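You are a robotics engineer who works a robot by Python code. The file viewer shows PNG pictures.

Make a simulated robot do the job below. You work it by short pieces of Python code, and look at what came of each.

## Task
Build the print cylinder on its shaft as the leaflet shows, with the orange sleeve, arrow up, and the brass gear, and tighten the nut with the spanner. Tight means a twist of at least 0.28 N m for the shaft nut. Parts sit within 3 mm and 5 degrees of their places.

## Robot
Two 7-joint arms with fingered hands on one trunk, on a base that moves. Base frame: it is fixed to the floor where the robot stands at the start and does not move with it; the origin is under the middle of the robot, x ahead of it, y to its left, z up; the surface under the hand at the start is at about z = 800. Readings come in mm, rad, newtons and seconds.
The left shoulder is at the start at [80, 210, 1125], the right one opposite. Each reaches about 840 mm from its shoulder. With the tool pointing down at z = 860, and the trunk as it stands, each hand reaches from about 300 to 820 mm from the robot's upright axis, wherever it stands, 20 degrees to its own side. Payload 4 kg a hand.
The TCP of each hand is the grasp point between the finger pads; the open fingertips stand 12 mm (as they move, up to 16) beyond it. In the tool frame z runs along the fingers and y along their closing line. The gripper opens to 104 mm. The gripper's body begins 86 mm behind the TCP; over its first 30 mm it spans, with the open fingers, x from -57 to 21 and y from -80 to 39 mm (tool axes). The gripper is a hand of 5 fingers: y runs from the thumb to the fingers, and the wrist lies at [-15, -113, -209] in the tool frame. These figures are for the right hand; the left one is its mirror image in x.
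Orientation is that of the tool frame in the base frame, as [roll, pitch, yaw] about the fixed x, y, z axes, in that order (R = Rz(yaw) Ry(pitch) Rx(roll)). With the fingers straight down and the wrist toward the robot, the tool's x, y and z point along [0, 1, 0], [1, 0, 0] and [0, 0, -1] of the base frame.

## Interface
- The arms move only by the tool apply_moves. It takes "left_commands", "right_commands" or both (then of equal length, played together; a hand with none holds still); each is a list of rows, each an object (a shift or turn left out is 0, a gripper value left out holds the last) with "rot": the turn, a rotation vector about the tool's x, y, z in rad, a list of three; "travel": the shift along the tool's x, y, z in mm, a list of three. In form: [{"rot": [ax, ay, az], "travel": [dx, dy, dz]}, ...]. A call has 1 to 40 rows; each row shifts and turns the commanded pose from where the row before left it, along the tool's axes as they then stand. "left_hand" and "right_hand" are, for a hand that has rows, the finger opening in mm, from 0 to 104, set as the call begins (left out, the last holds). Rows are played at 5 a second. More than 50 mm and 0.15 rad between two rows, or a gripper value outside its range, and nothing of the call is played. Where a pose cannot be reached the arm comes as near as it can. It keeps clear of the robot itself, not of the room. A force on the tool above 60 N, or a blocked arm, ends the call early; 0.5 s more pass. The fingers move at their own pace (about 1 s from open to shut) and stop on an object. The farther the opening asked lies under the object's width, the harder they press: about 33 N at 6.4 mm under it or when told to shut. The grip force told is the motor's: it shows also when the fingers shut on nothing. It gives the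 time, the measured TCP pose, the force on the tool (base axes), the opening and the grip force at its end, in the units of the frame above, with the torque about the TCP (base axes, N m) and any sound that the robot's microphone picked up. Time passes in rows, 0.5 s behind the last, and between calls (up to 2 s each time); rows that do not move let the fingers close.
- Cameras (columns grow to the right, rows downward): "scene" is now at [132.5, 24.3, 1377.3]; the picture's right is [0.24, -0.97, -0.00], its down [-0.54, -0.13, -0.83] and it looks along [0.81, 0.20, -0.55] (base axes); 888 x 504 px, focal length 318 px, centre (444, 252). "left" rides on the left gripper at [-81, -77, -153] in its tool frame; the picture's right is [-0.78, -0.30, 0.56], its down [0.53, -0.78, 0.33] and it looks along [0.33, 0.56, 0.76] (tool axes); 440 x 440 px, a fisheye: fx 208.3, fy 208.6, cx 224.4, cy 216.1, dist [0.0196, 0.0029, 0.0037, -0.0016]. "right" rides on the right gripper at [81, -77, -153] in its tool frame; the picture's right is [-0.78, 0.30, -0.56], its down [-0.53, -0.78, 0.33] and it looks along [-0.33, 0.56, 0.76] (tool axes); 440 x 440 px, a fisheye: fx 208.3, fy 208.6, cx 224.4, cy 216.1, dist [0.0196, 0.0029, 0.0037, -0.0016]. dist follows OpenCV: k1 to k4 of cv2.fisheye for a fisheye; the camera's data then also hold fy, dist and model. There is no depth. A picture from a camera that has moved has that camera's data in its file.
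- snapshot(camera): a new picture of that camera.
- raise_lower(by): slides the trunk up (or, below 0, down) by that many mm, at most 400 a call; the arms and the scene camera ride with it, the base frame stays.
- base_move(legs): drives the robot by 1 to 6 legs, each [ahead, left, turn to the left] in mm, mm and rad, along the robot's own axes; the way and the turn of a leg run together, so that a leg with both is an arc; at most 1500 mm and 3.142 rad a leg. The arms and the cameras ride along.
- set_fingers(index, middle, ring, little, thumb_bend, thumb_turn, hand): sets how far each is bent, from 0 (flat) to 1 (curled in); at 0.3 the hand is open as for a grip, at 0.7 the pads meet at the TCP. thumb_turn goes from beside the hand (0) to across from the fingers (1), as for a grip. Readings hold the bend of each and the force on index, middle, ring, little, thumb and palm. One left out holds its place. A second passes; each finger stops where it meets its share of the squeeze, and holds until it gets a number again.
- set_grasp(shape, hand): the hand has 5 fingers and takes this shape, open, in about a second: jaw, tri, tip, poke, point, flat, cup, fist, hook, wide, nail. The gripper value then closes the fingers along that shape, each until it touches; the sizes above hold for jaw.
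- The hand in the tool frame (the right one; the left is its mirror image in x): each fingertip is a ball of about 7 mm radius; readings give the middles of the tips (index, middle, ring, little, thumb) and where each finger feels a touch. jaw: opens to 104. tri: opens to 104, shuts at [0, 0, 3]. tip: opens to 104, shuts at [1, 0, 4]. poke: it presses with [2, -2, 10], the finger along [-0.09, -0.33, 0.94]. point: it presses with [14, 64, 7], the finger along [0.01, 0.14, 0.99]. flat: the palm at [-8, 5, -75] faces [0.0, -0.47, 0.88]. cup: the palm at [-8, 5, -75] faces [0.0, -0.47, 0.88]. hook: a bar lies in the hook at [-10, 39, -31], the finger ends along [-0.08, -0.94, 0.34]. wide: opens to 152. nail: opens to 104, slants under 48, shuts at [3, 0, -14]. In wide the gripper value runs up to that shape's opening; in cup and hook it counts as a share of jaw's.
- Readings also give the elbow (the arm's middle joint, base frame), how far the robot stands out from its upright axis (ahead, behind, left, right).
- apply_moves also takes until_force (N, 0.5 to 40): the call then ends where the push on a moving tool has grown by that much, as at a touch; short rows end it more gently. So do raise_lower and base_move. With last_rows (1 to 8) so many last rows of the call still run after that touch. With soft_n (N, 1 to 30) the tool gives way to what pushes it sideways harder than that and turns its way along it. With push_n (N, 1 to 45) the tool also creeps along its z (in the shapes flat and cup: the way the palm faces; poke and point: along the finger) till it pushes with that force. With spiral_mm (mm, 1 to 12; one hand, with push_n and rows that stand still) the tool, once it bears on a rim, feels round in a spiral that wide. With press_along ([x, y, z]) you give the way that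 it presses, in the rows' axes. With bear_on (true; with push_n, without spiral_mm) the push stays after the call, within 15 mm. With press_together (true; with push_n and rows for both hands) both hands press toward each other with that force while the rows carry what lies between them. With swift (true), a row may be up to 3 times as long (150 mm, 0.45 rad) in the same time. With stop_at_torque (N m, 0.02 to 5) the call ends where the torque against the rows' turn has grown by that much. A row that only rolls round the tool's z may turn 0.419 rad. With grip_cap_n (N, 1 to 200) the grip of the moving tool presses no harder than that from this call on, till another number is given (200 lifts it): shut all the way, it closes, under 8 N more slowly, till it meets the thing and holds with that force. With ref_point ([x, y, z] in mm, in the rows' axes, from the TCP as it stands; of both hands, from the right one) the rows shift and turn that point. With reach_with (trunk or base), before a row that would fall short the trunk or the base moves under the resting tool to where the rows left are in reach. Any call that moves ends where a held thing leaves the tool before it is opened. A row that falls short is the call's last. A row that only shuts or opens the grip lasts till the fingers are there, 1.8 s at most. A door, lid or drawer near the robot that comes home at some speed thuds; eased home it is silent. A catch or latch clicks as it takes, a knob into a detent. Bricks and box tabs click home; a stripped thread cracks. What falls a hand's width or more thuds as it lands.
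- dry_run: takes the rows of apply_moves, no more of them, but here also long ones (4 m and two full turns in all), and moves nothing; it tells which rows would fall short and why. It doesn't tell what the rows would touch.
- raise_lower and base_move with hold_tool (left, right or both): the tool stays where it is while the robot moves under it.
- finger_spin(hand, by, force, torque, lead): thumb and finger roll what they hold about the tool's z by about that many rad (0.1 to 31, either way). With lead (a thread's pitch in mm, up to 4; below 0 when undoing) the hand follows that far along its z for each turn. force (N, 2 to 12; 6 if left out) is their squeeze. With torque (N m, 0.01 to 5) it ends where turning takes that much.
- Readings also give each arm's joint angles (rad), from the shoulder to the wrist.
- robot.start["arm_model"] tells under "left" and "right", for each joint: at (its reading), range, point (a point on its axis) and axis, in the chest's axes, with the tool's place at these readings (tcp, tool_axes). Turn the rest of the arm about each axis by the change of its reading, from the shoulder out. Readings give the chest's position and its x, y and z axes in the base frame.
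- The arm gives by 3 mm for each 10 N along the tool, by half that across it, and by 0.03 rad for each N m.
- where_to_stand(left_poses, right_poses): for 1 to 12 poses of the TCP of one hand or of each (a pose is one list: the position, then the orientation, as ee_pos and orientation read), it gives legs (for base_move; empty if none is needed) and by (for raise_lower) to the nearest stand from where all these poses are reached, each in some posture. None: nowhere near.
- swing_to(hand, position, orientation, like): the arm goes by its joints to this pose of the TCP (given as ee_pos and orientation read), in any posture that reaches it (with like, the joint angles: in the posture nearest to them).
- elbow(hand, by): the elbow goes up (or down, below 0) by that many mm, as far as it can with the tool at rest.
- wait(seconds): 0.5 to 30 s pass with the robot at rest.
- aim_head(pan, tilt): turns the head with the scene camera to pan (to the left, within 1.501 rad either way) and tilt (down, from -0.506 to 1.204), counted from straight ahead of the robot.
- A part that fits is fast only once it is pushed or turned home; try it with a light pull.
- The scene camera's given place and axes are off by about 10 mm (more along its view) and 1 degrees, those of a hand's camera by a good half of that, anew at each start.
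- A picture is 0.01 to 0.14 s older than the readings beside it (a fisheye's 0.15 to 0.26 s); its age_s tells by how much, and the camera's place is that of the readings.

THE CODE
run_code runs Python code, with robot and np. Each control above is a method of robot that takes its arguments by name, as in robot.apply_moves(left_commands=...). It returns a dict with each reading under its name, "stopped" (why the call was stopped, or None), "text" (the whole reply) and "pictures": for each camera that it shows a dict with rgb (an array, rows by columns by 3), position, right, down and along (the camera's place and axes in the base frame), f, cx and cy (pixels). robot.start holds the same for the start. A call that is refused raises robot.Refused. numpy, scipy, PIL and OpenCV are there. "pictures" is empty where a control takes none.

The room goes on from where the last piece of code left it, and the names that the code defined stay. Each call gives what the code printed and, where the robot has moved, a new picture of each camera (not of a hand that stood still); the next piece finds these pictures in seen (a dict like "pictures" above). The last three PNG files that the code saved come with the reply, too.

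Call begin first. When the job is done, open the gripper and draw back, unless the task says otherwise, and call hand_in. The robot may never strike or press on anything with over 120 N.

Request:
begin()

```text
The code runs in /workdir/runs/start0.
time_s: 0.0
left_ee_pos: [505.2, 265.6, 983.5]
left_orientation: [-3.139, 0.002, 1.571]
left_ft_force: [-0.4, 0.1, 0.1]
left_wrist_torque: [-0.04, 0.01, 0.02]
left_finger_gap: 103.5
left_finger_force: 0.1
left_shape: jaw
left_bend: [0.3, 0.3, 0.3, 0.3, 0.3, 0.97]
left_finger forces: [0.0, 0.1, 0.0, 0.0, 0.0, 0.1]
left_fingertips: [[-6.4, 58.3, 3.5], [10.9, 58.5, 4.3], [28.2, 59.7, -0.6], [43.3, 56.9, -18.5], [-0.3, -59.1, 2.3]]
left_joint angles: [0.525, 0.895, -0.37, 1.871, 0.445, -2.012, 0.15]
left_elbow: [268.6, 328.2, 924.8]
right_ee_pos: [540.1, -241.9, 1015.2]
right_orientation: [-3.139, -0.002, 1.57]
right_ft_force: [-0.3, 0.4, 0.8]
right_wrist_torque: [-0.04, 0.03, 0.01]
right_finger_gap: 103.6
right_finger_force: 0.0
right_shape: jaw
right_bend: [0.3, 0.3, 0.3, 0.3, 0.3, 0.97]
right_finger forces: [0.1, 0.0, 0.0, 0.0, 0.0, 0.0]
right_fingertips: [[5.4, 57.9, 3.5], [-10.8, 58.5, 4.6], [-27.7, 59.0, -0.1], [-43.1, 56.9, -19.1], [-0.7, -59.3, 1.5]]
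right_joint angles: [0.403, 1.035, -0.347, 1.719, 0.408, -2.011, 0.192]
right_elbow: [306.5, -311.9, 952.1]
trunk travel left (down, up): [-500.0, 340.0]
robot x, y, heading: [0.8, 0.9, -0.0]
stands out: [617.0, 270.0, 390.0, 376.0]
chest position: [2.1, -0.2, 1124.6]
chest axes: [[1.0, 0.0, -0.0029], [0.0, 1.0, -0.0001], [0.0029, 0.0001, 1.0]]
head pan, tilt: [0.241, 0.585]
at 0 s; pictures: scene, right, left
```

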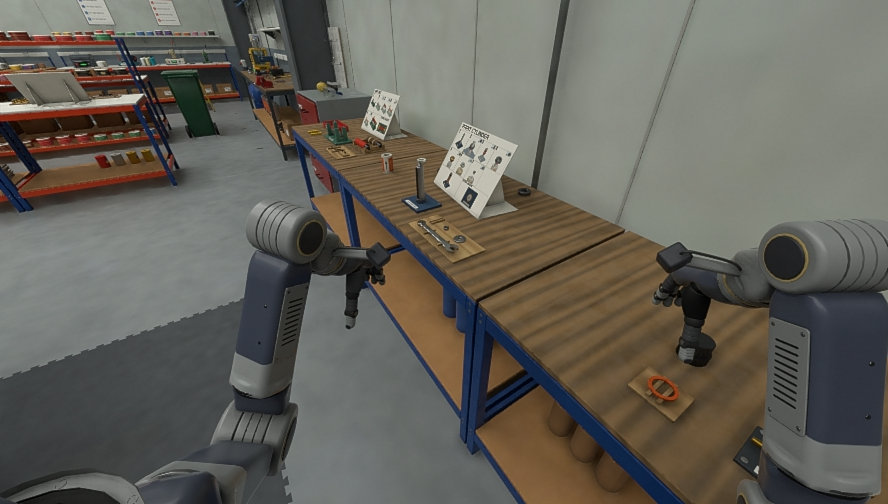

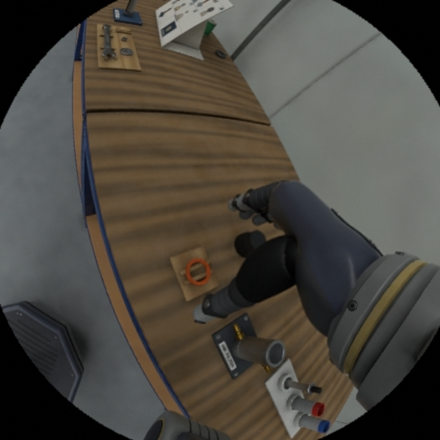

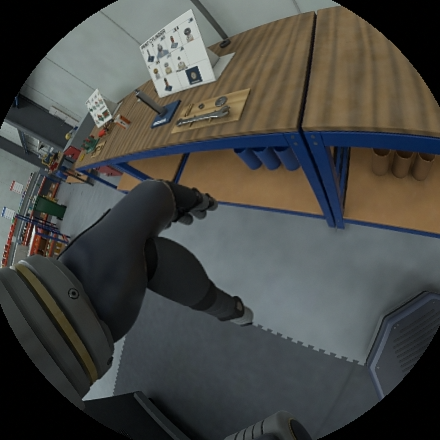

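```python
from PIL import Image
import cv2, json
print(robot.start.keys())
print(robot.start['arm_model'])
def save(p,name,scale=1,crop=None):
    im=Image.fromarray(p['rgb'] if isinstance(p,dict) else p)
    if crop: im=im.crop(crop)
    if scale!=1: im=im.resize((int(im.width*scale),int(im.height*scale)),Image.LANCZOS)
    im.save(name)
P0=robot.start['pictures']
print({k:v for k,v in P0['scene'].items() if k!='rgb'})
print({k:v for k,v in P0['right'].items() if k!='rgb'})
save(P0['scene'],'a.png',4,(390,100,560,280))
r=robot.aim_head(pan=-0.9,tilt=0.7)
print(r['text'])
```

```text
dict_keys(['stopped', 'text', 'time_s', 'left_ee_pos', 'left_orientation', 'left_ft_force', 'left_wrist_torque', 'left_finger_gap', 'left_finger_force', 'left_shape', 'left_bend', 'left_finger forces', 'left_fingertips', 'left_joint angles', 'left_elbow', 'right_ee_pos', 'right_orientation', 'right_ft_force', 'right_wrist_torque', 'right_finger_gap', 'right_finger_force', 'right_shape', 'right_bend', 'right_finger forces', 'right_fingertips', 'right_joint angles', 'right_elbow', 'trunk travel left (down, up)', 'robot x, y, heading', 'stands out', 'chest position', 'chest axes', 'head pan, tilt', 'pictures', 'arm_model'])
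{'left': {'at': [0.52622, 0.89588, -0.37053, 1.87169, 0.44593, -2.01289, 0.1508], 'range': [[-1.8675, 1.8675], [-1.15192, 2.16421], [-2.56563, 2.56563], [0.03491, 2.56563], [-2.86234, 2.86234], [-2.00713, 2.00713], [-3.00197, 3.00197]], 'point': [[76.6, 209.9, 70.3], [76.8, 209.9, 0.3], [137.7, 245.2, -55.7], [266.2, 328.0, -201.1], [292.6, 307.5, -108.9], [384.8, 279.8, 70.9], [427.2, 279.8, 15.2]], 'axis': [[-0.0029, -0.0001, 1.0], [0.5022, -0.8647, 0.0014], [-0.6769, -0.3922, 0.6229], [0.2734, -0.9197, -0.282], [-0.4521, 0.1359, -0.8816], [-0.1195, -0.9886, -0.0911], [-0.6055, -0.0001, 0.7958]], 'slides': [False, False, False, False, False, False, False], 'tcp': [499.3, 264.9, -137.8], 'tool_axes': [[0.0, 1.0, 0.0002], [1.0, 0.0, 0.0047], [0.0047, 0.0002, -1.0]]}, 'right': {'at': [0.40369, 1.03463, -0.34697, 1.7195, 0.40911, -2.00992, 0.19251], 'range': [[-1.8675, 1.8675], [-1.15192, 2.16421], [-2.56563, 2.56563], [0.03491, 2.56563], [-2.86234, 2.86234], [-2.00713, 2.00713], [-3.00197, 3.00197]], 'point': [[76.6, -210.1, 70.3], [76.8, -210.1, 0.3], [148.1, -240.5, -45.5], [302.9, -313.9, -168.5], [328.7, -291.0, -76.7], [420.4, -255.8, 102.1], [462.8, -255.8, 46.4]], 'axis': [[0.0029, 0.0001, -1.0], [-0.3928, -0.9196, -0.0012], [0.792, -0.3376, -0.5086], [-0.2105, -0.9331, 0.2916], [0.4495, 0.1725, 0.8765], [0.1522, -0.9816, 0.1152], [0.6056, 0.0006, -0.7958]], 'slides': [False, False, False, False, False, False, False], 'tcp': [534.9, -240.7, -106.6], 'tool_axes': [[0.0, 1.0, 0.0007], [1.0, 0.0, 0.0048], [0.0048, 0.0007, -1.0]]}}
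{'position': array([ 132.5,   24.3, 1377.3]), 'right': array([ 2.382e-01, -9.712e-01, -6.000e-04]), 'down': array([-0.5387, -0.1316, -0.8322]), 'along': array([ 0.8082,  0.1985, -0.5545]), 'f': 317.8, 'cx': 444.0, 'cy': 252.0, 'age_s': 0.055}
{'position': array([ 463.4, -159.7, 1168.2]), 'right': array([ 0.2957, -0.7768,  0.556 ]), 'down': array([-0.7779, -0.5337, -0.3319]), 'along': array([ 0.5545, -0.3343, -0.7621]), 'f': 208.3, 'cx': 224.4, 'cy': 216.1, 'fy': 208.6, 'dist': array([ 0.0196,  0.0029,  0.0037, -0.0016]), 'model': 'fisheye', 'age_s': 0.232}
time_s: 1.8
left_ee_pos: [505.3, 265.5, 983.9]
left_orientation: [-3.139, 0.002, 1.571]
left_ft_force: [0.5, 0.2, -0.4]
left_wrist_torque: [0.03, 0.03, -0.02]
left_finger_gap: 103.5
left_finger_force: 0.1
left_shape: jaw
left_bend: [0.3, 0.3, 0.3, 0.3, 0.3, 0.97]
left_finger forces: [0.0, 0.1, 0.0, 0.0, 0.1, 0.0]
left_fingertips: [[-6.4, 58.3, 3.5], [10.9, 58.5, 4.3], [28.2, 59.7, -0.6], [43.3, 56.9, -18.5], [-0.3, -59.1, 2.3]]
left_joint angles: [0.525, 0.897, -0.37, 1.869, 0.447, -2.014, 0.152]
left_elbow: [268.6, 328.2, 924.8]
right_ee_pos: [540.2, -242.1, 1015.6]
right_orientation: [-3.139, -0.002, 1.57]
right_ft_force: [-0.1, 0.6, -0.1]
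right_wrist_torque: [-0.02, 0.01, -0.06]
right_finger_gap: 103.6
right_finger_force: 0.1
right_shape: jaw
right_bend: [0.3, 0.3, 0.3, 0.3, 0.3, 0.97]
right_finger forces: [0.0, 0.0, 0.1, 0.0, 0.0, 0.0]
right_fingertips: [[5.4, 57.9, 3.5], [-10.8, 58.5, 4.6], [-27.7, 59.0, -0.1], [-43.1, 56.9, -19.1], [-0.7, -59.3, 1.5]]
right_joint angles: [0.403, 1.037, -0.347, 1.717, 0.41, -2.011, 0.192]
right_elbow: [306.5, -311.9, 952.1]
trunk travel left (down, up): [-500.0, 340.0]
robot x, y, heading: [0.8, 0.9, -0.0]
stands out: [617.0, 270.0, 390.0, 376.0]
chest position: [2.1, -0.2, 1124.6]
chest axes: [[1.0, 0.0, -0.0028], [0.0, 1.0, 0.0], [0.0028, 0.0, 1.0]]
head pan, tilt: [-0.899, 0.698]
at 2 s; pictures: scene, a.png
```

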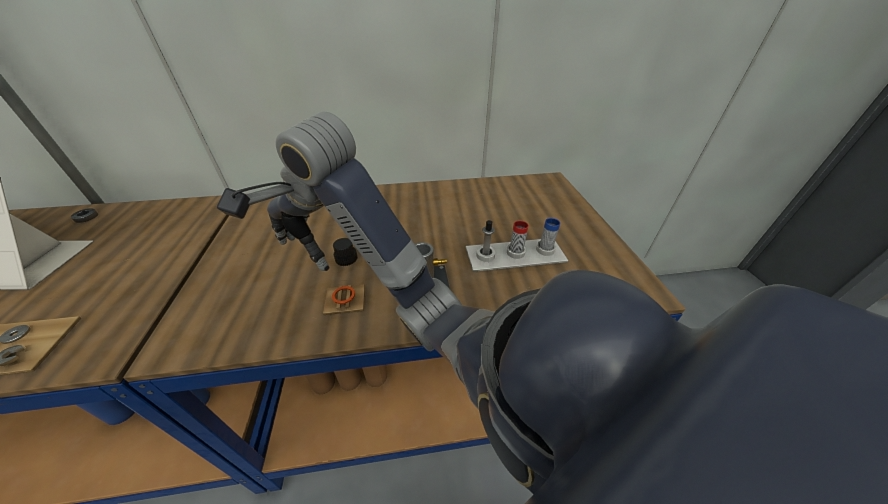

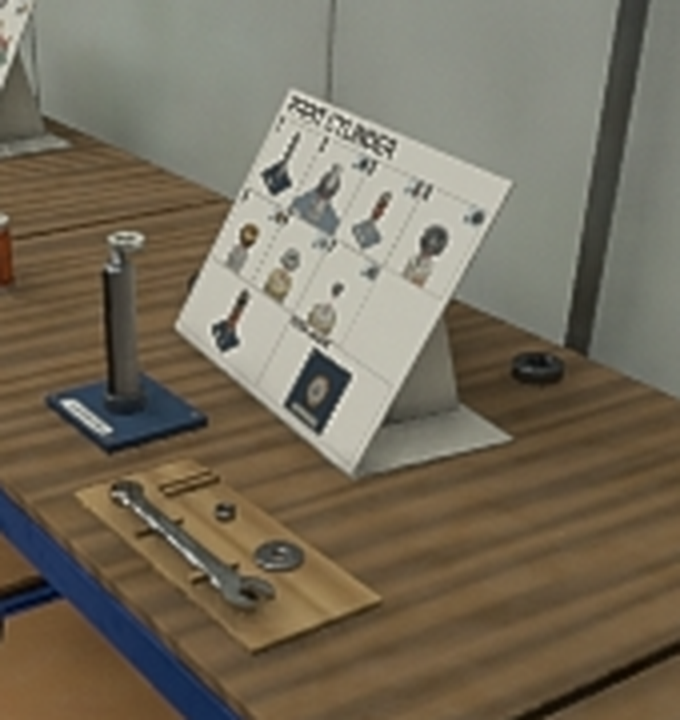

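```python
from scipy.spatial.transform import Rotation as Rot
def ray(p,u,v):
    if p.get('model')=='fisheye':
        K=np.array([[p['f'],0,p['cx']],[0,p['fy'],p['cy']],[0,0,1]])
        x=(u-p['cx'])/p['f']; y=(v-p['cy'])/p['fy']; td=np.hypot(x,y)
        k=p['dist']; t=td
        for _ in range(20):
            t=t-(t*(1+k[0]*t**2+k[1]*t**4+k[2]*t**6+k[3]*t**8)-td)/(1+3*k[0]*t**2+5*k[1]*t**4+7*k[2]*t**6+9*k[3]*t**8)
        s=np.sin(t)/max(td,1e-9)
        d=np.array([x*s,y*s,np.cos(t)])
    else:
        d=np.array([(u-p['cx'])/p['f'],(v-p['cy'])/p['f'],1.0])
    w=d[0]*np.array(p['right'])+d[1]*np.array(p['down'])+d[2]*np.array(p['along'])
    return np.array(p['position'],float),w/np.linalg.norm(w)
def onz(p,u,v,z=800):
    o,d=ray(p,u,v); return o+d*(z-o[2])/d[2]
def proj(p,X):
    X=np.atleast_2d(X)-p['position']
    c=np.stack([X@p['right'],X@p['down'],X@p['along']],1)
    if p.get('model')=='fisheye':
        r=np.hypot(c[:,0],c[:,1]); t=np.arctan2(r,c[:,2]); k=p['dist']
        td=t*(1+k[0]*t**2+k[1]*t**4+k[2]*t**6+k[3]*t**8)
        s=td/np.maximum(r,1e-9)
        out=np.stack([p['cx']+p['f']*c[:,0]*s,p['cy']+p['fy']*c[:,1]*s],1)
    else:
        out=np.stack([p['cx']+p['f']*c[:,0]/c[:,2],p['cy']+p['f']*c[:,1]/c[:,2]],1)
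    return out
def tri(obs):
    A=np.zeros((3,3));b=np.zeros(3)
    for p,u,v in obs:
        o,d=ray(p,u,v); M=np.eye(3)-np.outer(d,d); A+=M;b+=M@o
    X=np.linalg.solve(A,b)
    return X,[np.round(proj(p,X)[0]-[u,v],1) for p,u,v in obs]
np.set_printoptions(precision=2,suppress=True,linewidth=150)
s0=P0['scene']; s1=seen['scene']
for n,uv in dict(edge1=(476,300),edge2=(340,172),edge3=(690,500),back=(624,231),shaft=(421,202),tray=(447,240),orange=(662,389),black=(695,357),leaf=(479,218),can=(387,171),far=(291,126)).items(): print(n,onz(s0,*uv))
for n,uv in dict(edge1=(124,379),edgeR=(683,310),backR=(560,173),orange=(344,297),black=(346,258),s1=(486,256),s2=(517,251),s3=(547,248)).items(): print(n,onz(s1,*uv))
```

```text
edge1 [769.69  92.9  800.  ]
edge2 [1582.15  944.22  800.  ]
edge3 [ 406.77 -290.13  800.  ]
back [1262.86 -371.72  800.  ]
shaft [1326.17  418.9   800.  ]
tray [1049.4   238.74  800.  ]
orange [ 599.67 -307.07  800.  ]
black [ 701.74 -401.43  800.  ]
leaf [1238.74  155.28  800.  ]
can [1655.14  709.46  800.  ]
far [2467.56 1873.21  800.  ]
edge1 [749.15  60.1  800.  ]
edgeR [ -41.96 -781.33  800.  ]
backR [  454.15 -1263.2    800.  ]
orange [ 592.76 -325.29  800.  ]
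black [ 701.84 -417.23  800.  ]
s1 [ 410.78 -660.27  800.  ]
s2 [ 355.02 -731.96  800.  ]
s3 [ 295.48 -796.32  800.  ]
at 2 s; pictures: none, as the robot has not moved
```

```python
r=robot.raise_lower(by=120)
r=robot.base_move(legs=[[0,0,-0.755]])
r=robot.aim_head(pan=0,tilt=0.75)
print(r['text'])
```

```text
time_s: 7.9
left_ee_pos: [548.9, -152.7, 1103.9]
left_orientation: [-3.14, 0.0, 0.819]
left_ft_force: [0.7, -0.6, 0.5]
left_wrist_torque: [-0.02, -0.01, 0.03]
left_finger_gap: 103.5
left_finger_force: 0.0
left_shape: jaw
left_bend: [0.3, 0.3, 0.3, 0.3, 0.3, 0.97]
left_finger forces: [0.1, 0.0, 0.0, 0.0, 0.0, 0.0]
left_fingertips: [[-6.4, 58.3, 3.5], [10.9, 58.5, 4.3], [28.2, 59.7, -0.6], [43.3, 56.9, -18.5], [-0.3, -59.1, 2.3]]
left_joint angles: [0.525, 0.904, -0.368, 1.869, 0.449, -2.019, 0.152]
left_elbow: [421.2, 57.3, 1045.5]
right_ee_pos: [229.5, -545.0, 1134.8]
right_orientation: [-3.139, 0.0, 0.816]
right_ft_force: [0.5, 0.2, -0.1]
right_wrist_torque: [0.0, 0.04, 0.01]
right_finger_gap: 103.6
right_finger_force: 0.1
right_shape: jaw
right_bend: [0.3, 0.3, 0.3, 0.3, 0.3, 0.97]
right_finger forces: [0.0, 0.1, 0.1, 0.0, 0.0, 0.0]
right_fingertips: [[5.4, 57.9, 3.5], [-10.8, 58.5, 4.6], [-27.7, 59.0, -0.1], [-43.1, 56.9, -19.1], [-0.7, -59.3, 1.5]]
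right_joint angles: [0.401, 1.042, -0.344, 1.717, 0.41, -2.016, 0.194]
right_elbow: [8.7, -439.0, 1075.0]
trunk travel left (down, up): [-618.0, 222.0]
robot x, y, heading: [-4.5, -1.5, -0.753]
stands out: [617.0, 270.0, 391.0, 376.0]
chest position: [3.3, -3.1, 1243.5]
chest axes: [[0.7292, -0.6843, -0.0029], [0.6843, 0.7292, -0.0001], [0.0021, -0.0019, 1.0]]
head pan, tilt: [0.002, 0.75]
at 8 s; pictures: scene, right, left
```

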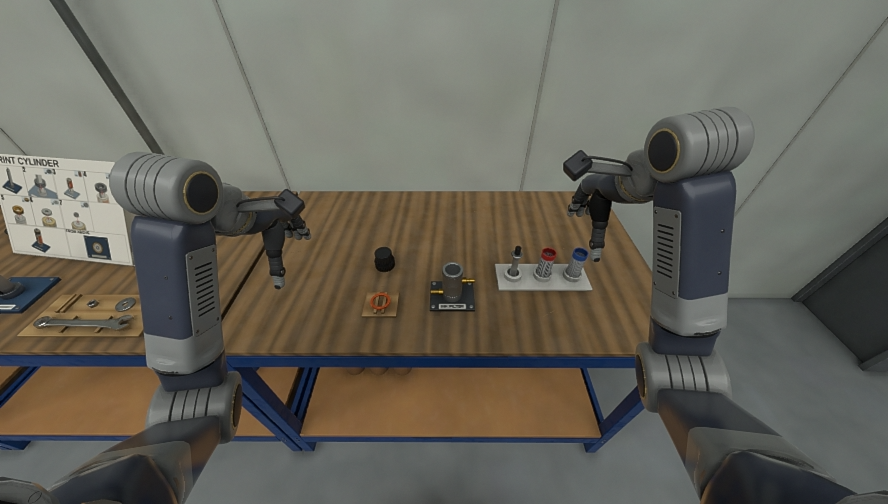

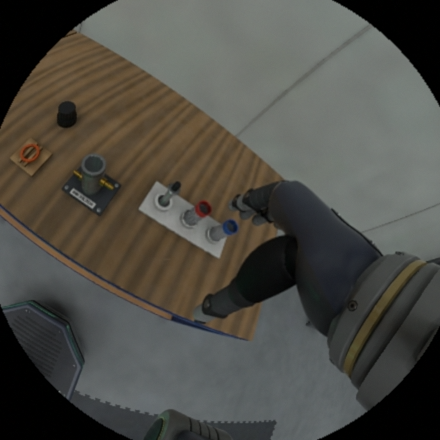

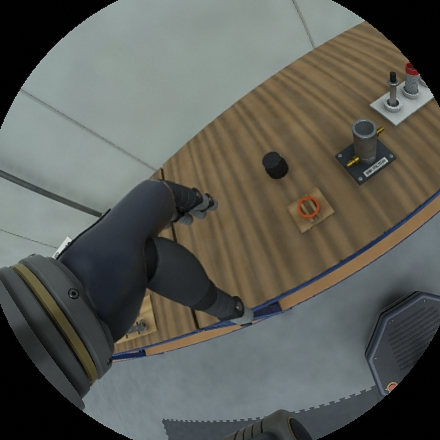

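```python
r=robot.base_move(legs=[[0,1100,0]])
print(r['text'])
```

```text
time_s: 13.5
left_ee_pos: [1286.9, 647.2, 1104.3]
left_orientation: [-3.14, 0.003, 0.828]
left_ft_force: [0.3, 1.0, 0.6]
left_wrist_torque: [-0.02, -0.03, 0.02]
left_finger_gap: 103.5
left_finger_force: 0.2
left_shape: jaw
left_bend: [0.3, 0.3, 0.3, 0.3, 0.3, 0.97]
left_finger forces: [0.0, 0.1, 0.0, 0.0, 0.1, 0.1]
left_fingertips: [[-6.4, 58.3, 3.5], [10.9, 58.5, 4.3], [28.2, 59.7, -0.6], [43.3, 56.9, -18.5], [-0.3, -59.1, 2.3]]
left_joint angles: [0.525, 0.904, -0.368, 1.869, 0.449, -2.019, 0.152]
left_elbow: [1156.7, 853.6, 1041.3]
right_ee_pos: [971.1, 250.7, 1134.2]
right_orientation: [-3.14, 0.001, 0.828]
right_ft_force: [0.5, 0.1, -0.2]
right_wrist_torque: [-0.01, -0.01, 0.0]
right_finger_gap: 103.6
right_finger_force: 0.0
right_shape: jaw
right_bend: [0.3, 0.3, 0.3, 0.3, 0.3, 0.97]
right_finger forces: [0.0, 0.0, 0.1, 0.0, 0.1, 0.1]
right_fingertips: [[5.4, 57.9, 3.5], [-10.8, 58.5, 4.6], [-27.7, 59.0, -0.1], [-43.1, 56.9, -19.1], [-0.7, -59.3, 1.5]]
right_joint angles: [0.401, 1.042, -0.346, 1.717, 0.41, -2.016, 0.194]
right_elbow: [748.8, 352.0, 1076.3]
trunk travel left (down, up): [-618.0, 222.0]
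robot x, y, heading: [736.1, 792.2, -0.743]
stands out: [617.0, 270.0, 392.0, 375.0]
chest position: [737.6, 791.1, 1244.2]
chest axes: [[0.7378, -0.6751, -0.0029], [0.675, 0.7378, -0.0014], [0.003, -0.0009, 1.0]]
head pan, tilt: [0.002, 0.75]
at 14 s; pictures: scene, right, left
```

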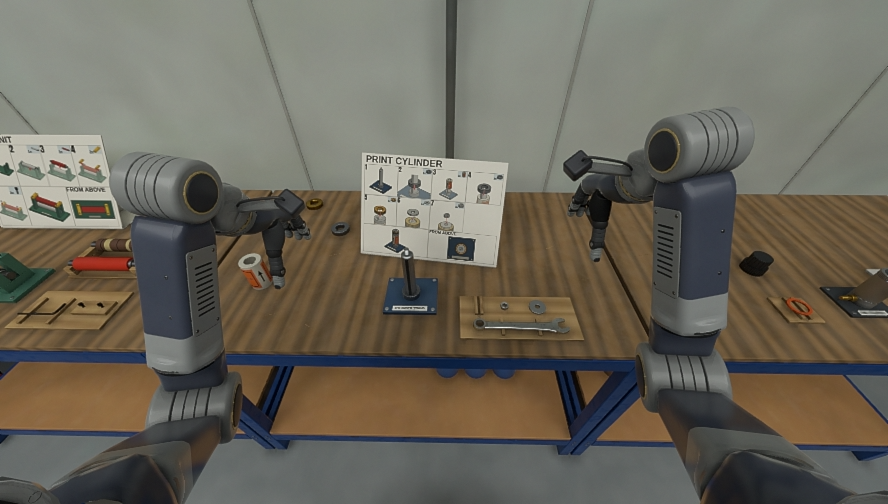

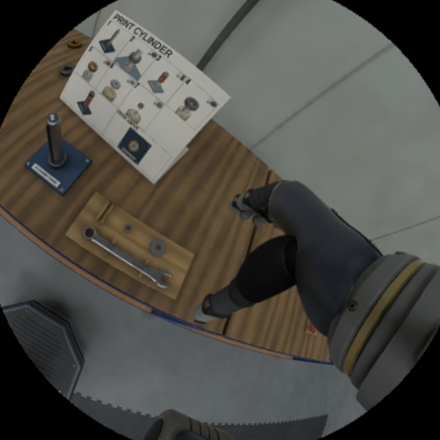

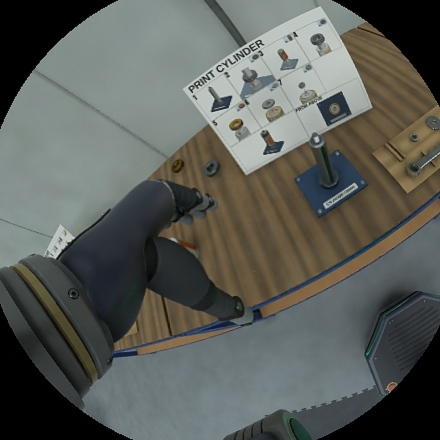

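```python
s2=seen['scene']; S2=dict(seen)
save(s2,'a.png',7,(355,145,515,275))
save(s2,'b.png',6,(375,240,595,350))
save(s2,'c.png',7,(220,185,365,300))
```

```text
at 14 s; pictures: a.png, b.png, c.png
```

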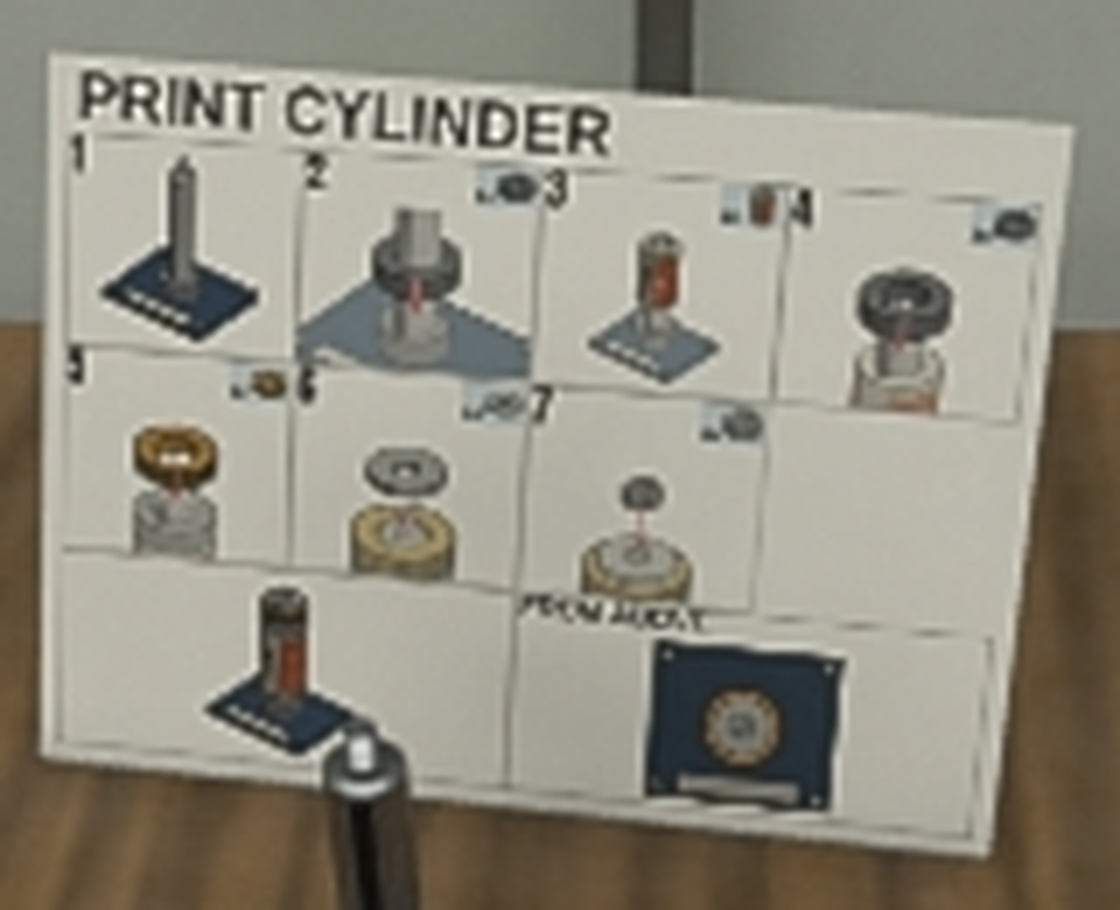

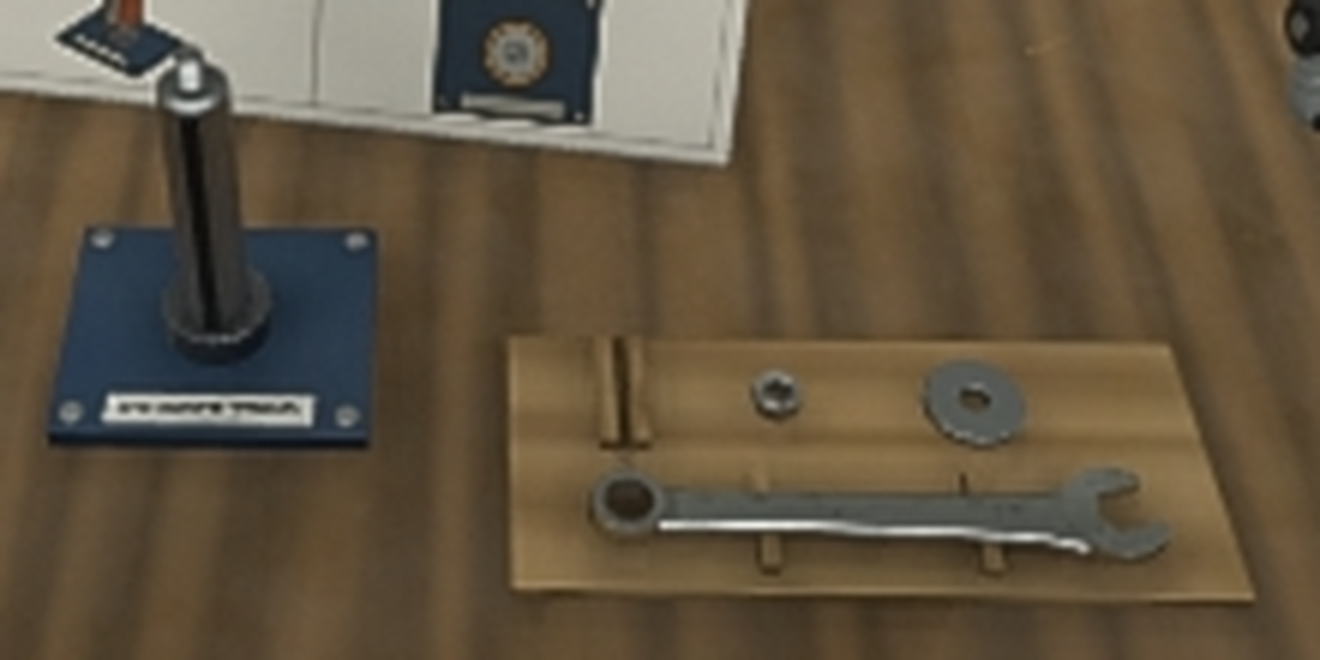

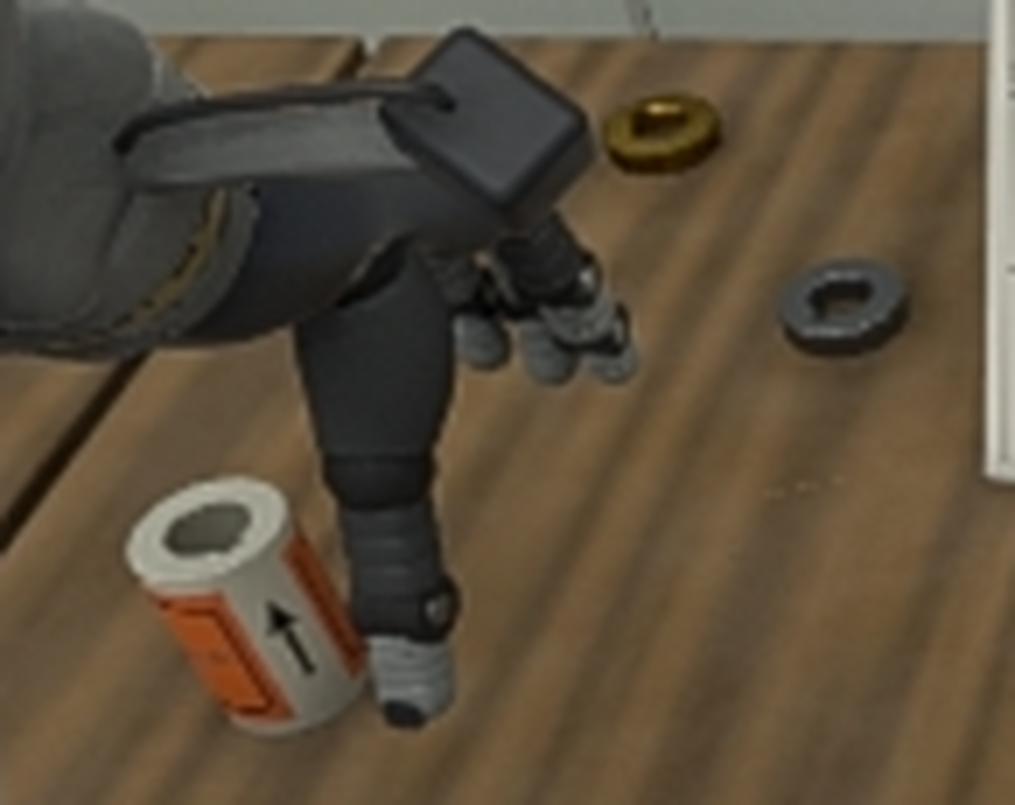

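```python
a=onz(s2,30,351);b=onz(s2,860,361.5)
print(a,b,np.arctan2(*(a-b)[[1,0]])-np.pi/2)
H=-0.754
RW=Rot.from_euler('z',H).as_matrix(); OW=np.array([736.,792.,0.])
def toW(X): return (np.asarray(X,float)-OW)@RW
def toB(X): return np.asarray(X,float)@RW.T+OW
def camW(p):
    q=dict(p); q['position']=toW(p['position'])
    for k in('right','down','along'): q[k]=np.asarray(p[k])@RW
    return q
s2w=camW(s2)
for n,uv,z in [('edgeL',(30,351),800),('edgeR',(860,361.5),800),('back',(530,192),800),('shaft',(411,293),810),('nut',(504.3,305.5),812),('washer',(537.5,307),808),('ringend',(479.5,324),815),('openend',(563,325.5),815),
   ('sleeve',(262,283),800),('ring1',(340.5,228),812),('gear',(314.5,203),812),('leafL',(361,253),800),('leafR',(496.5,267),800)]:
    print(n,onz(s2w,*uv,z))
print('ring2',toW(onz(s0,524,191,808)), onz(camW(s1),85,214,808))
print('leaf top', tri([(s2w,362,152.5),(camW(s0),463,123)]), tri([(s2w,508.5,163),(camW(s0),518.5,145.5)]))
print('shaft top', tri([(s2w,406.5,250),(camW(s0),420.5,160)]))
print('stand', onz(camW(s0),518,209.5), onz(camW(s0),505,201), onz(camW(s0),479,218.5))
```

```text
[1766.19 1164.23  800.  ] [ 453.38 -238.78  800.  ] -0.7521971845438913
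edgeL [496.15 976.57 800.  ]
edgeR [ 499.62 -944.87  800.  ]
back [1199.26 -318.9   800.  ]
shaft [676.32  99.33 810.  ]
nut [ 636.78 -147.5   812.  ]
washer [ 636.34 -234.39  808.  ]
ringend [576.97 -78.8  815.  ]
openend [ 575.84 -283.27  815.  ]
sleeve [714.14 525.15 800.  ]
ring1 [949.19 359.32 812.  ]
gear [1092.88  491.41  812.  ]
leafL [841.83 270.8  800.  ]
leafR [ 787.85 -144.55  800.  ]
ring2 [1127.02  -35.74  808.  ] [1126.47  -73.07  808.  ]
leaf top (array([ 980.86,  249.17, 1066.03]), [array([ 0. , -0.5]), array([-0.1,  0.3])]) (array([ 924.21, -161.28, 1067.36]), [array([ 0.1, -0.8]), array([-0.3,  0.5])])
shaft top (array([665.9 ,  95.28, 988.51]), [array([ 0.5, -3.3]), array([-1.2,  1.6])])
stand [ 982.74 -148.21  800.  ] [994.29 -56.97 800.  ] [ 799.75 -123.29  800.  ]
at 14 s; pictures: none, as the robot has not moved
```

```python
ST={}
def upd(r):
    ST.update({k:v for k,v in r.items() if k!='pictures'}); return r
upd(r)
def pose(h):
    return toW(ST[h+'_ee_pos']), RW.T@Rot.from_euler('xyz',ST[h+'_orientation']).as_matrix()
def force(h): return np.array(ST[h+'_ft_force'])@RW
def torque(h): return np.array(ST[h+'_wrist_torque'])@RW
RD=np.array([[0,1,0],[1,0,0],[0,0,-1.]])  # tool down, wrist toward the robot (columns = tool axes)
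def Rz(a): return Rot.from_euler('z',a,degrees=True).as_matrix()
def Ry(a): return Rot.from_euler('y',a,degrees=True).as_matrix()
def Rx(a): return Rot.from_euler('x',a,degrees=True).as_matrix()
def Rt(yaw=0,pitch=0,roll=0):
    # pitch>0: fingers point forward (away from the robot)
    return Rz(yaw)@Ry(-pitch)@Rx(roll)@RD
def mkrows(p0,R0,wps,step=40,rstep=0.12):
    rows=[];p=np.array(p0,float);R=R0.copy()
    for p1,R1 in wps:
        p1=np.array(p1,float)
        if R1 is None: R1=R
        rv=Rot.from_matrix(R.T@R1).as_rotvec()
        n=int(max(1,np.ceil(np.linalg.norm(p1-p)/step-1e-6),np.ceil(np.linalg.norm(rv)/rstep-1e-6)))
        d=(p1-p)/n
        for i in range(n):
            rows.append({'rot':[float(x) for x in rv/n],'travel':[float(x) for x in R.T@d]})
            R=R@Rot.from_rotvec(rv/n).as_matrix()
        p=p1
    return rows
def show(h):
    p,R=pose(h); e=Rot.from_matrix(R@RD.T).as_euler('ZYX',degrees=True)
    print(h,'p',p,'yaw,pitch,roll',e*[1,-1,1],'F',force(h),'T',torque(h),'gap',ST[h+'_finger_gap'],'grip',ST[h+'_finger_force'],'stop:',ST['stopped'])
def extra(r):
    keys=[k for k in r if k not in('text','pictures','stopped')]
    for l in r['text'].split('\n'):
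        if not any(l.startswith(k+':') for k in robot.start.keys()): print('   >',l)
def path(h,wps,step=40,rstep=0.12,hand=None,tail=0,quiet=False,**kw):
    p,R=pose(h); rows=mkrows(p,R,wps,step,rstep)+[{'travel':[0,0,0]}]*tail
    if hand is not None: kw[h+'_hand']=hand
    for i in range(0,len(rows),40):
        r=upd(robot.apply_moves(**{h+'_commands':rows[i:i+40]},**kw))
        if r['stopped']: break
    if not quiet: show(h); extra(r)
    return r
def go(h,p,R=None,**kw): return path(h,[(p,R)],**kw)
def dry(h,wps,step=48,rstep=0.14):
    p,R=pose(h); rows=mkrows(p,R,wps,1e5,10)
    r=robot.dry_run(**{h+'_commands':rows}); print(r['text']); return r
def base():
    x,y,t=ST['robot x, y, heading']; c=toW(ST['chest position']); ax=np.array(ST['chest axes'])
    return c,np.degrees(np.arctan2(ax[0][1],ax[0][0])-H)
def snap(c):
    r=robot.snapshot(camera=c); return camW(r['pictures'][c])
def pw(p,R):
    return list(map(float,toB(p)))+list(map(float,Rot.from_matrix(RW@R).as_euler('xyz')))
r=upd(robot.raise_lower(by=215)); r=upd(robot.aim_head(pan=0,tilt=0.8))
show('left');show('right');print(base())
```

```text
left p [ 500.45  270.24 1319.7 ] yaw,pitch,roll [ 0.64 -0.09 -0.06] F [0.01 0.28 0.5 ] T [ 0.02  0.04 -0.02] gap 103.5 grip 0.0 stop: None
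right p [ 542.04 -234.5  1350.8 ] yaw,pitch,roll [ 0.64 -0.09  0.06] F [-0.72 -0.26  0.3 ] T [-0.01  0.01  0.  ] gap 103.6 grip 0.0 stop: None
(array([   2.73,   -0.86, 1456.5 ]), np.float64(0.7380868984772013))
at 18 s; pictures: scene, right, left
```

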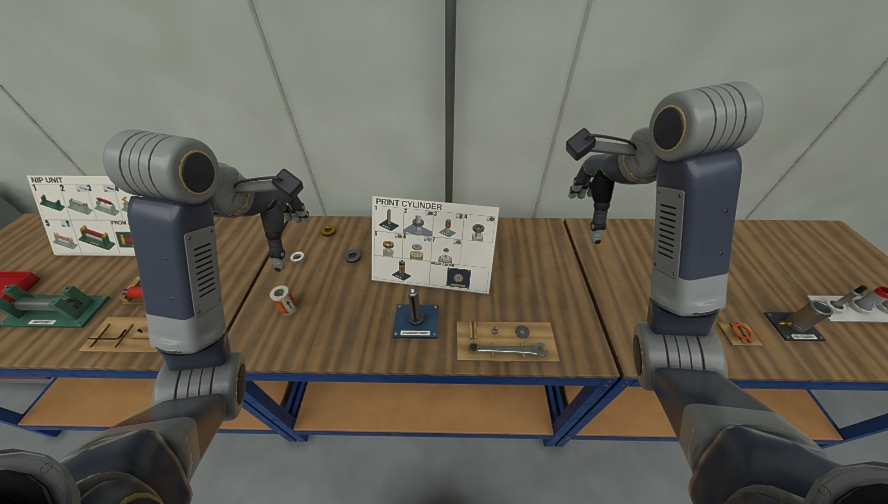

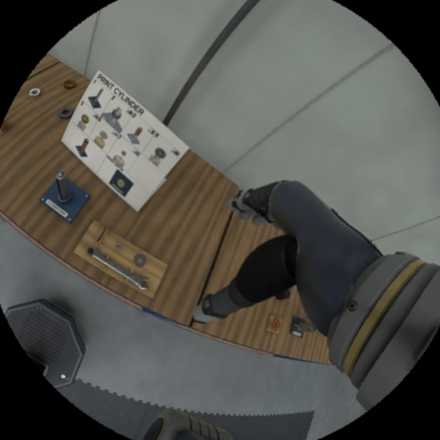

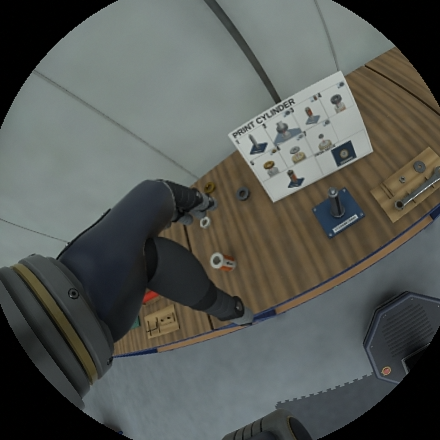

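```python
S3={k:camW(v) for k,v in seen.items()}
r=upd(robot.raise_lower(by=-200))
r=go('right',[700,-150,1090],Rt(20,25),tail=2)
print(ST['right_joint angles'],toW(ST['right_elbow']))
c=snap('right'); save(c,'a.png',2.5)
```

```text
right p [ 700.85 -151.76 1091.5 ] yaw,pitch,roll [19.81 24.84  0.06] F [0.03 0.99 0.2 ] T [-0.01  0.05 -0.01] gap 103.7 grip 0.0 stop: None
   > left_mean force: [0.13, 0.12, -0.12]
   > right_mean force: [0.35, -0.1, 0.22]
   > right joints allow a turn about the tool's z of: [2.443, -1.571]
[0.283, 0.873, -0.36, 1.353, 0.52, -1.098, -0.176] [ 286.9  -276.15 1052.8 ]
at 23 s; pictures: scene, right, left, a.png
```

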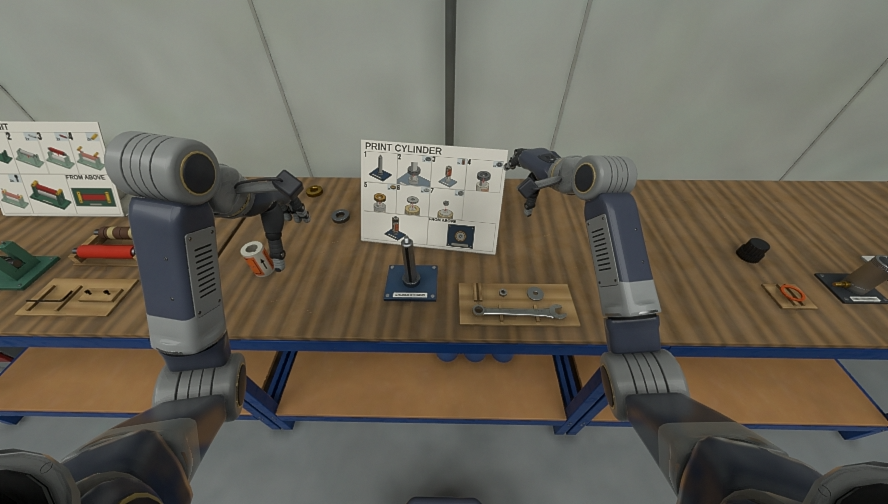

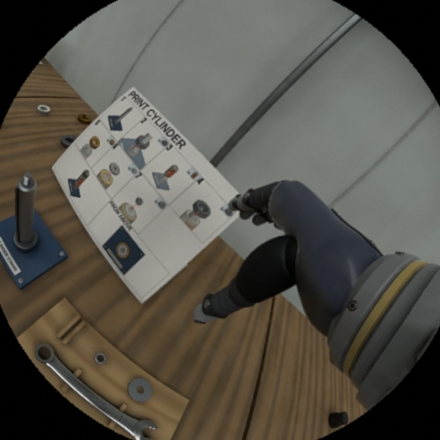

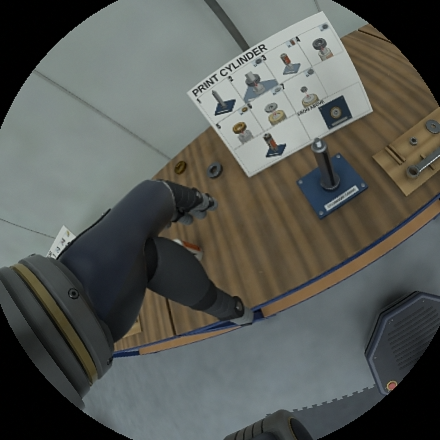

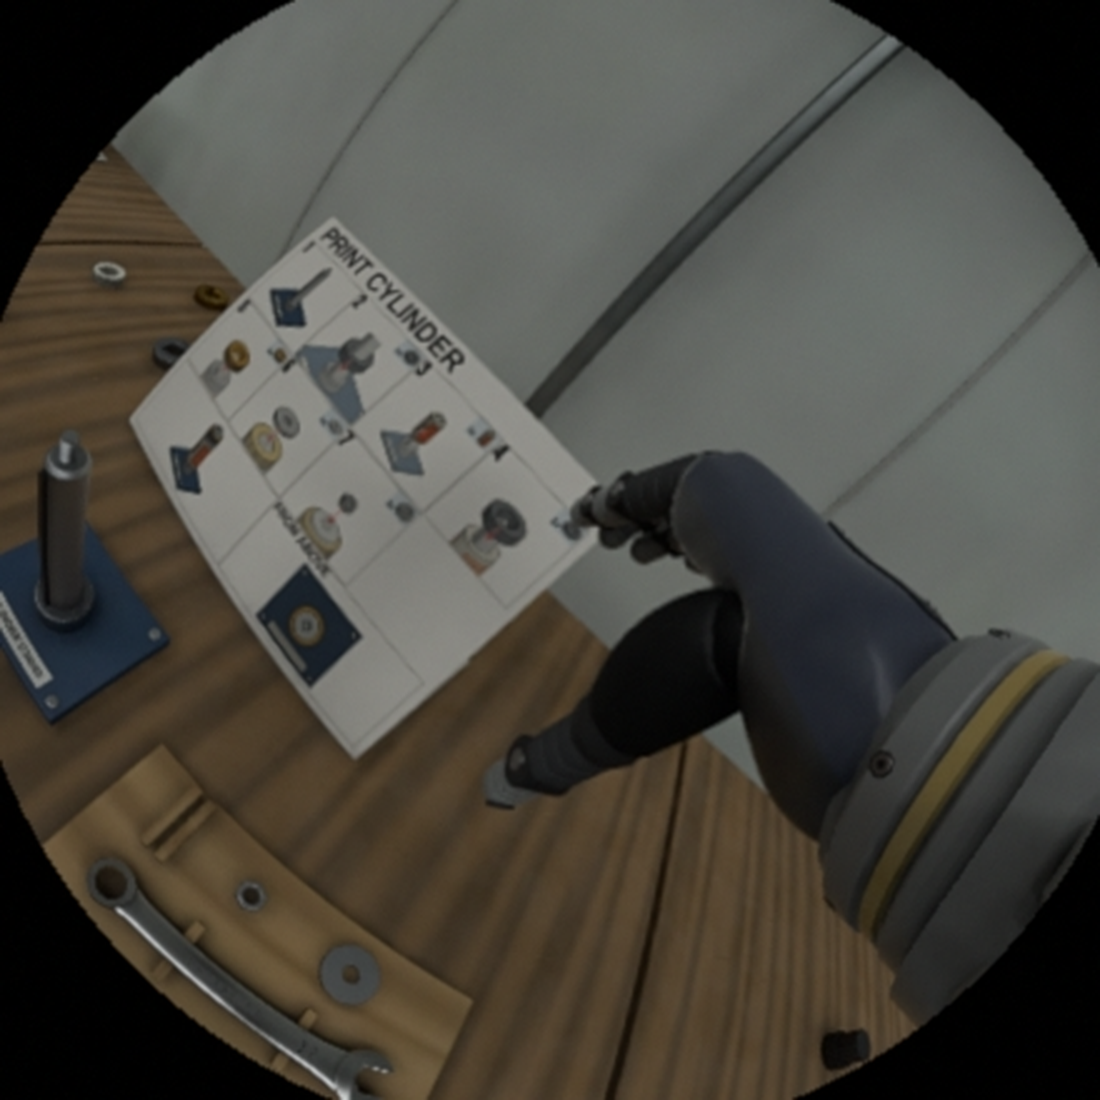

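```python
VR=[c]; VL=[]
r=go('right',[600,-260,1130],Rt(0,10))
r=upd(robot.base_move(legs=[[120,0,0]]))
print(base())
r=go('left',[780,250,1030],Rt(-10,25),tail=3)
print(ST['left_joint angles'],toW(ST['left_elbow']))
c=snap('left'); VL.append(c); save(c,'a.png',4,(170,0,440,270))
```

```text
right p [ 599.72 -258.81 1129.5 ] yaw,pitch,roll [-0.02 10.29  0.17] F [ 0.05 -0.64  0.1 ] T [0.01 0.01 0.01] gap 103.7 grip 0.0 stop: None
   > right joints allow a turn about the tool's z of: [2.443, -2.094]
(array([ 122.71,    1.24, 1257.  ]), np.float64(0.7380868984772013))
left p [ 780.1   252.04 1030.8 ] yaw,pitch,roll [-9.61 24.9   0.13] F [-0.58 -0.55  0.3 ] T [-0.01  0.01 -0.01] gap 103.6 grip 0.0 stop: None
   > left_mean force: [0.17, -0.22, -0.15]
   > right_mean force: [-0.02, 0.19, -0.08]
   > left joints allow a turn about the tool's z of: [2.443, -3.142]
[0.471, 0.649, -0.389, 1.497, 0.475, -1.028, -0.204] [ 341.1   293.99 1009.2 ]
at 29 s; pictures: scene, right, left, a.png
```

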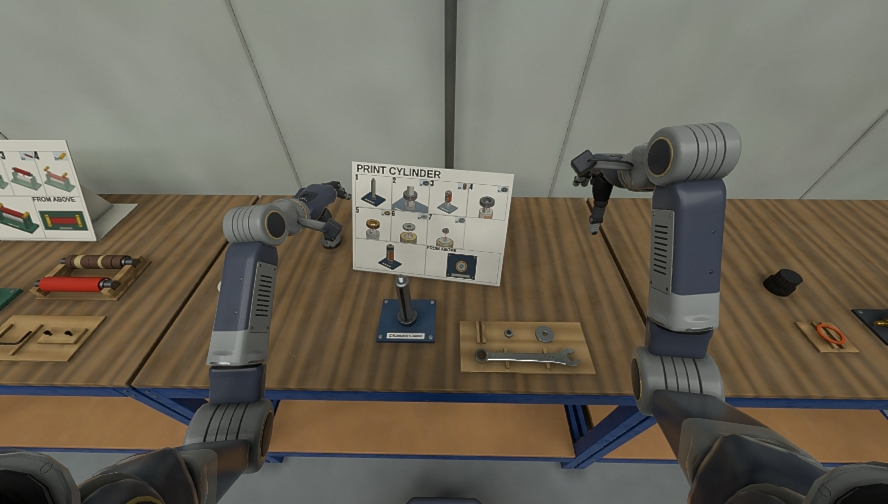

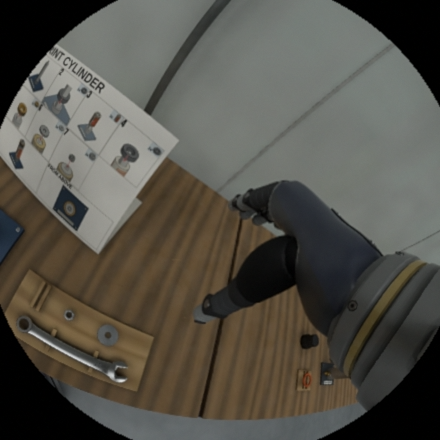

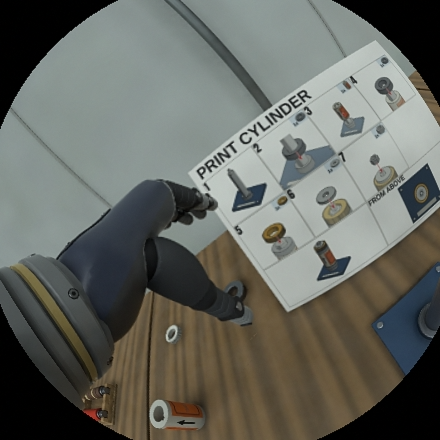

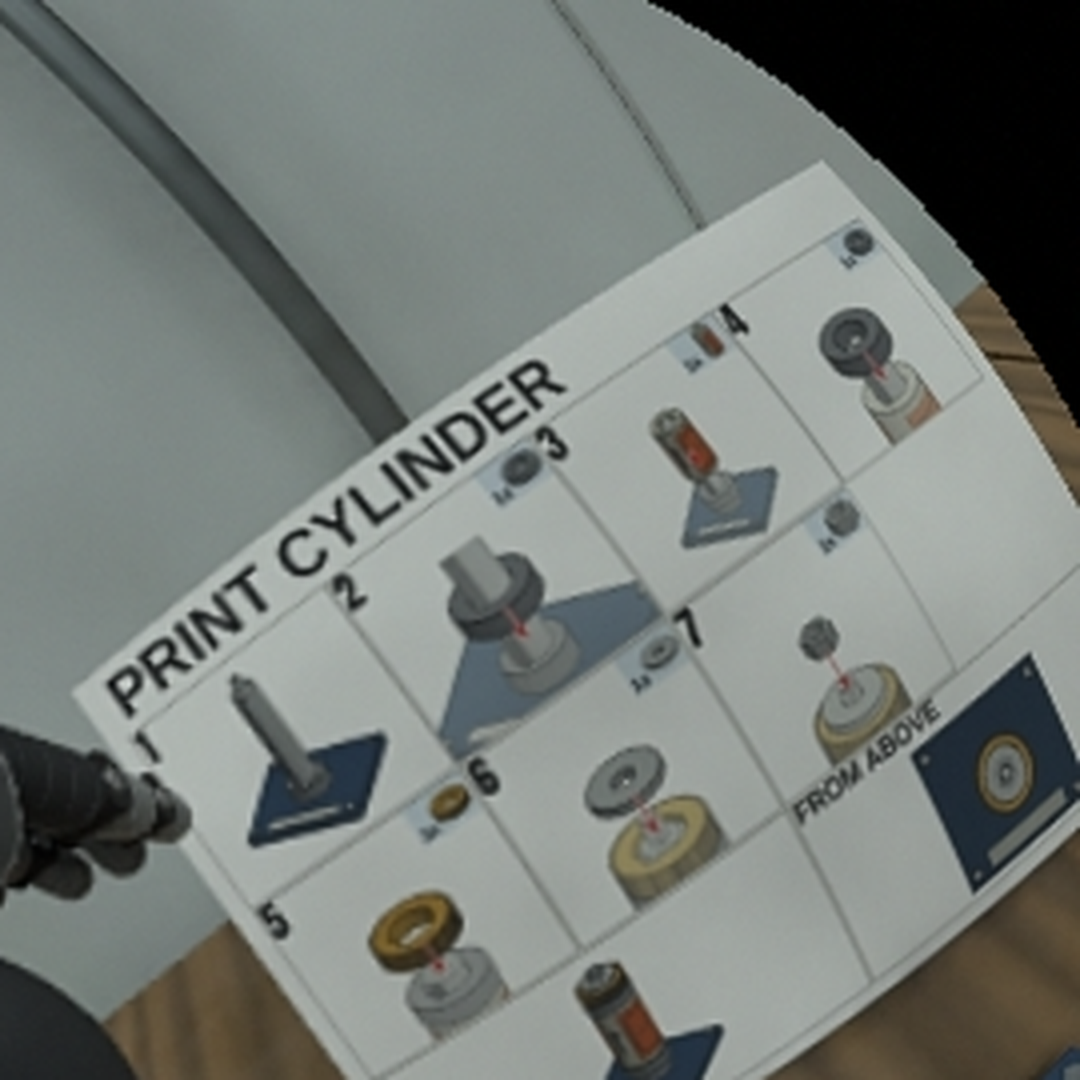

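```python
def virt(p,target,fov_mm=100,size=700,up=(0,0,1)):
    # virtual pinhole view from camera p centred on a world point
    o=np.array(p['position']); d=np.array(target,float)-o; L=np.linalg.norm(d); d/=L
    rt=np.cross(d,up); rt/=np.linalg.norm(rt); dn=np.cross(d,rt)
    f=size*L/fov_mm
    uu,vv=np.meshgrid(np.arange(size)-size/2,np.arange(size)-size/2)
    X=o+d*f+uu[...,None]*rt+vv[...,None]*dn
    uv=proj(p,X.reshape(-1,3)).reshape(size,size,2).astype(np.float32)
    im=cv2.remap(p['rgb'],uv[...,0],uv[...,1],cv2.INTER_CUBIC)
    return dict(rgb=im,position=o,right=rt,down=dn,along=d,f=f,cx=size/2,cy=size/2)
def ortho(p,c,half=50,size=700):
    # top view of plane z=c[2]; up in the picture = +x, left = +y
    s=2*half/size
    uu,vv=np.meshgrid(np.arange(size)-size/2,np.arange(size)-size/2)
    X=np.stack([c[0]-vv*s,c[1]-uu*s,np.full(uu.shape,c[2],float)],-1)
    uv=proj(p,X.reshape(-1,3)).reshape(size,size,2).astype(np.float32)
    return cv2.remap(p['rgb'],uv[...,0],uv[...,1],cv2.INTER_CUBIC)
def bright(im,g=0.7): return (255*(im/255.)**g).astype(np.uint8)
def grid(im,c,half,stepmm=10):
    im=im.copy(); size=im.shape[0]; s=2*half/size
    for x in np.arange(np.ceil((c[0]-half)/stepmm)*stepmm,c[0]+half,stepmm):
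        v=int(round(size/2-(x-c[0])/s)); cv2.line(im,(0,v),(12,v),(255,255,0),1); cv2.putText(im,'%d'%x,(14,v+4),0,0.4,(255,255,0),1)
        for y in np.arange(np.ceil((c[1]-half)/stepmm)*stepmm,c[1]+half,stepmm):
            u=int(round(size/2-(y-c[1])/s)); cv2.circle(im,(u,v),1,(0,255,255),-1)
    for y in np.arange(np.ceil((c[1]-half)/stepmm)*stepmm,c[1]+half,stepmm):
        u=int(round(size/2-(y-c[1])/s)); cv2.line(im,(u,0),(u,12),(255,255,0),1); cv2.putText(im,'%d'%y,(u-12,24),0,0.4,(255,255,0),1)
    return im
def shot(h):
    c=snap(h); c['tcp']=pose(h); (VL if h=='left' else VR).append(c); return c
r=go('left',[660,230,960],Rt(-10,10),tail=3)
print(ST['left_joint angles'],toW(ST['left_elbow']))
c=shot('left'); save(bright(virt(c,[672,97,920],200,900)['rgb']),'a.png')
```

```text
left p [659.   227.76 961.8 ] yaw,pitch,roll [-10.28  10.23  -0.12] F [0.43 0.27 0.2 ] T [ 0.01  0.01 -0.03] gap 103.6 grip 0.0 stop: None
   > left_mean force: [-0.24, 0.43, -0.14]
   > right_mean force: [-0.12, -0.17, 0.07]
   > left joints allow a turn about the tool's z of: [3.316, -3.665]
[0.531, 0.372, -0.436, 1.806, 0.346, -1.328, -0.187] [268.79 266.55 973.7 ]
at 30 s; pictures: scene, left, a.png
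```

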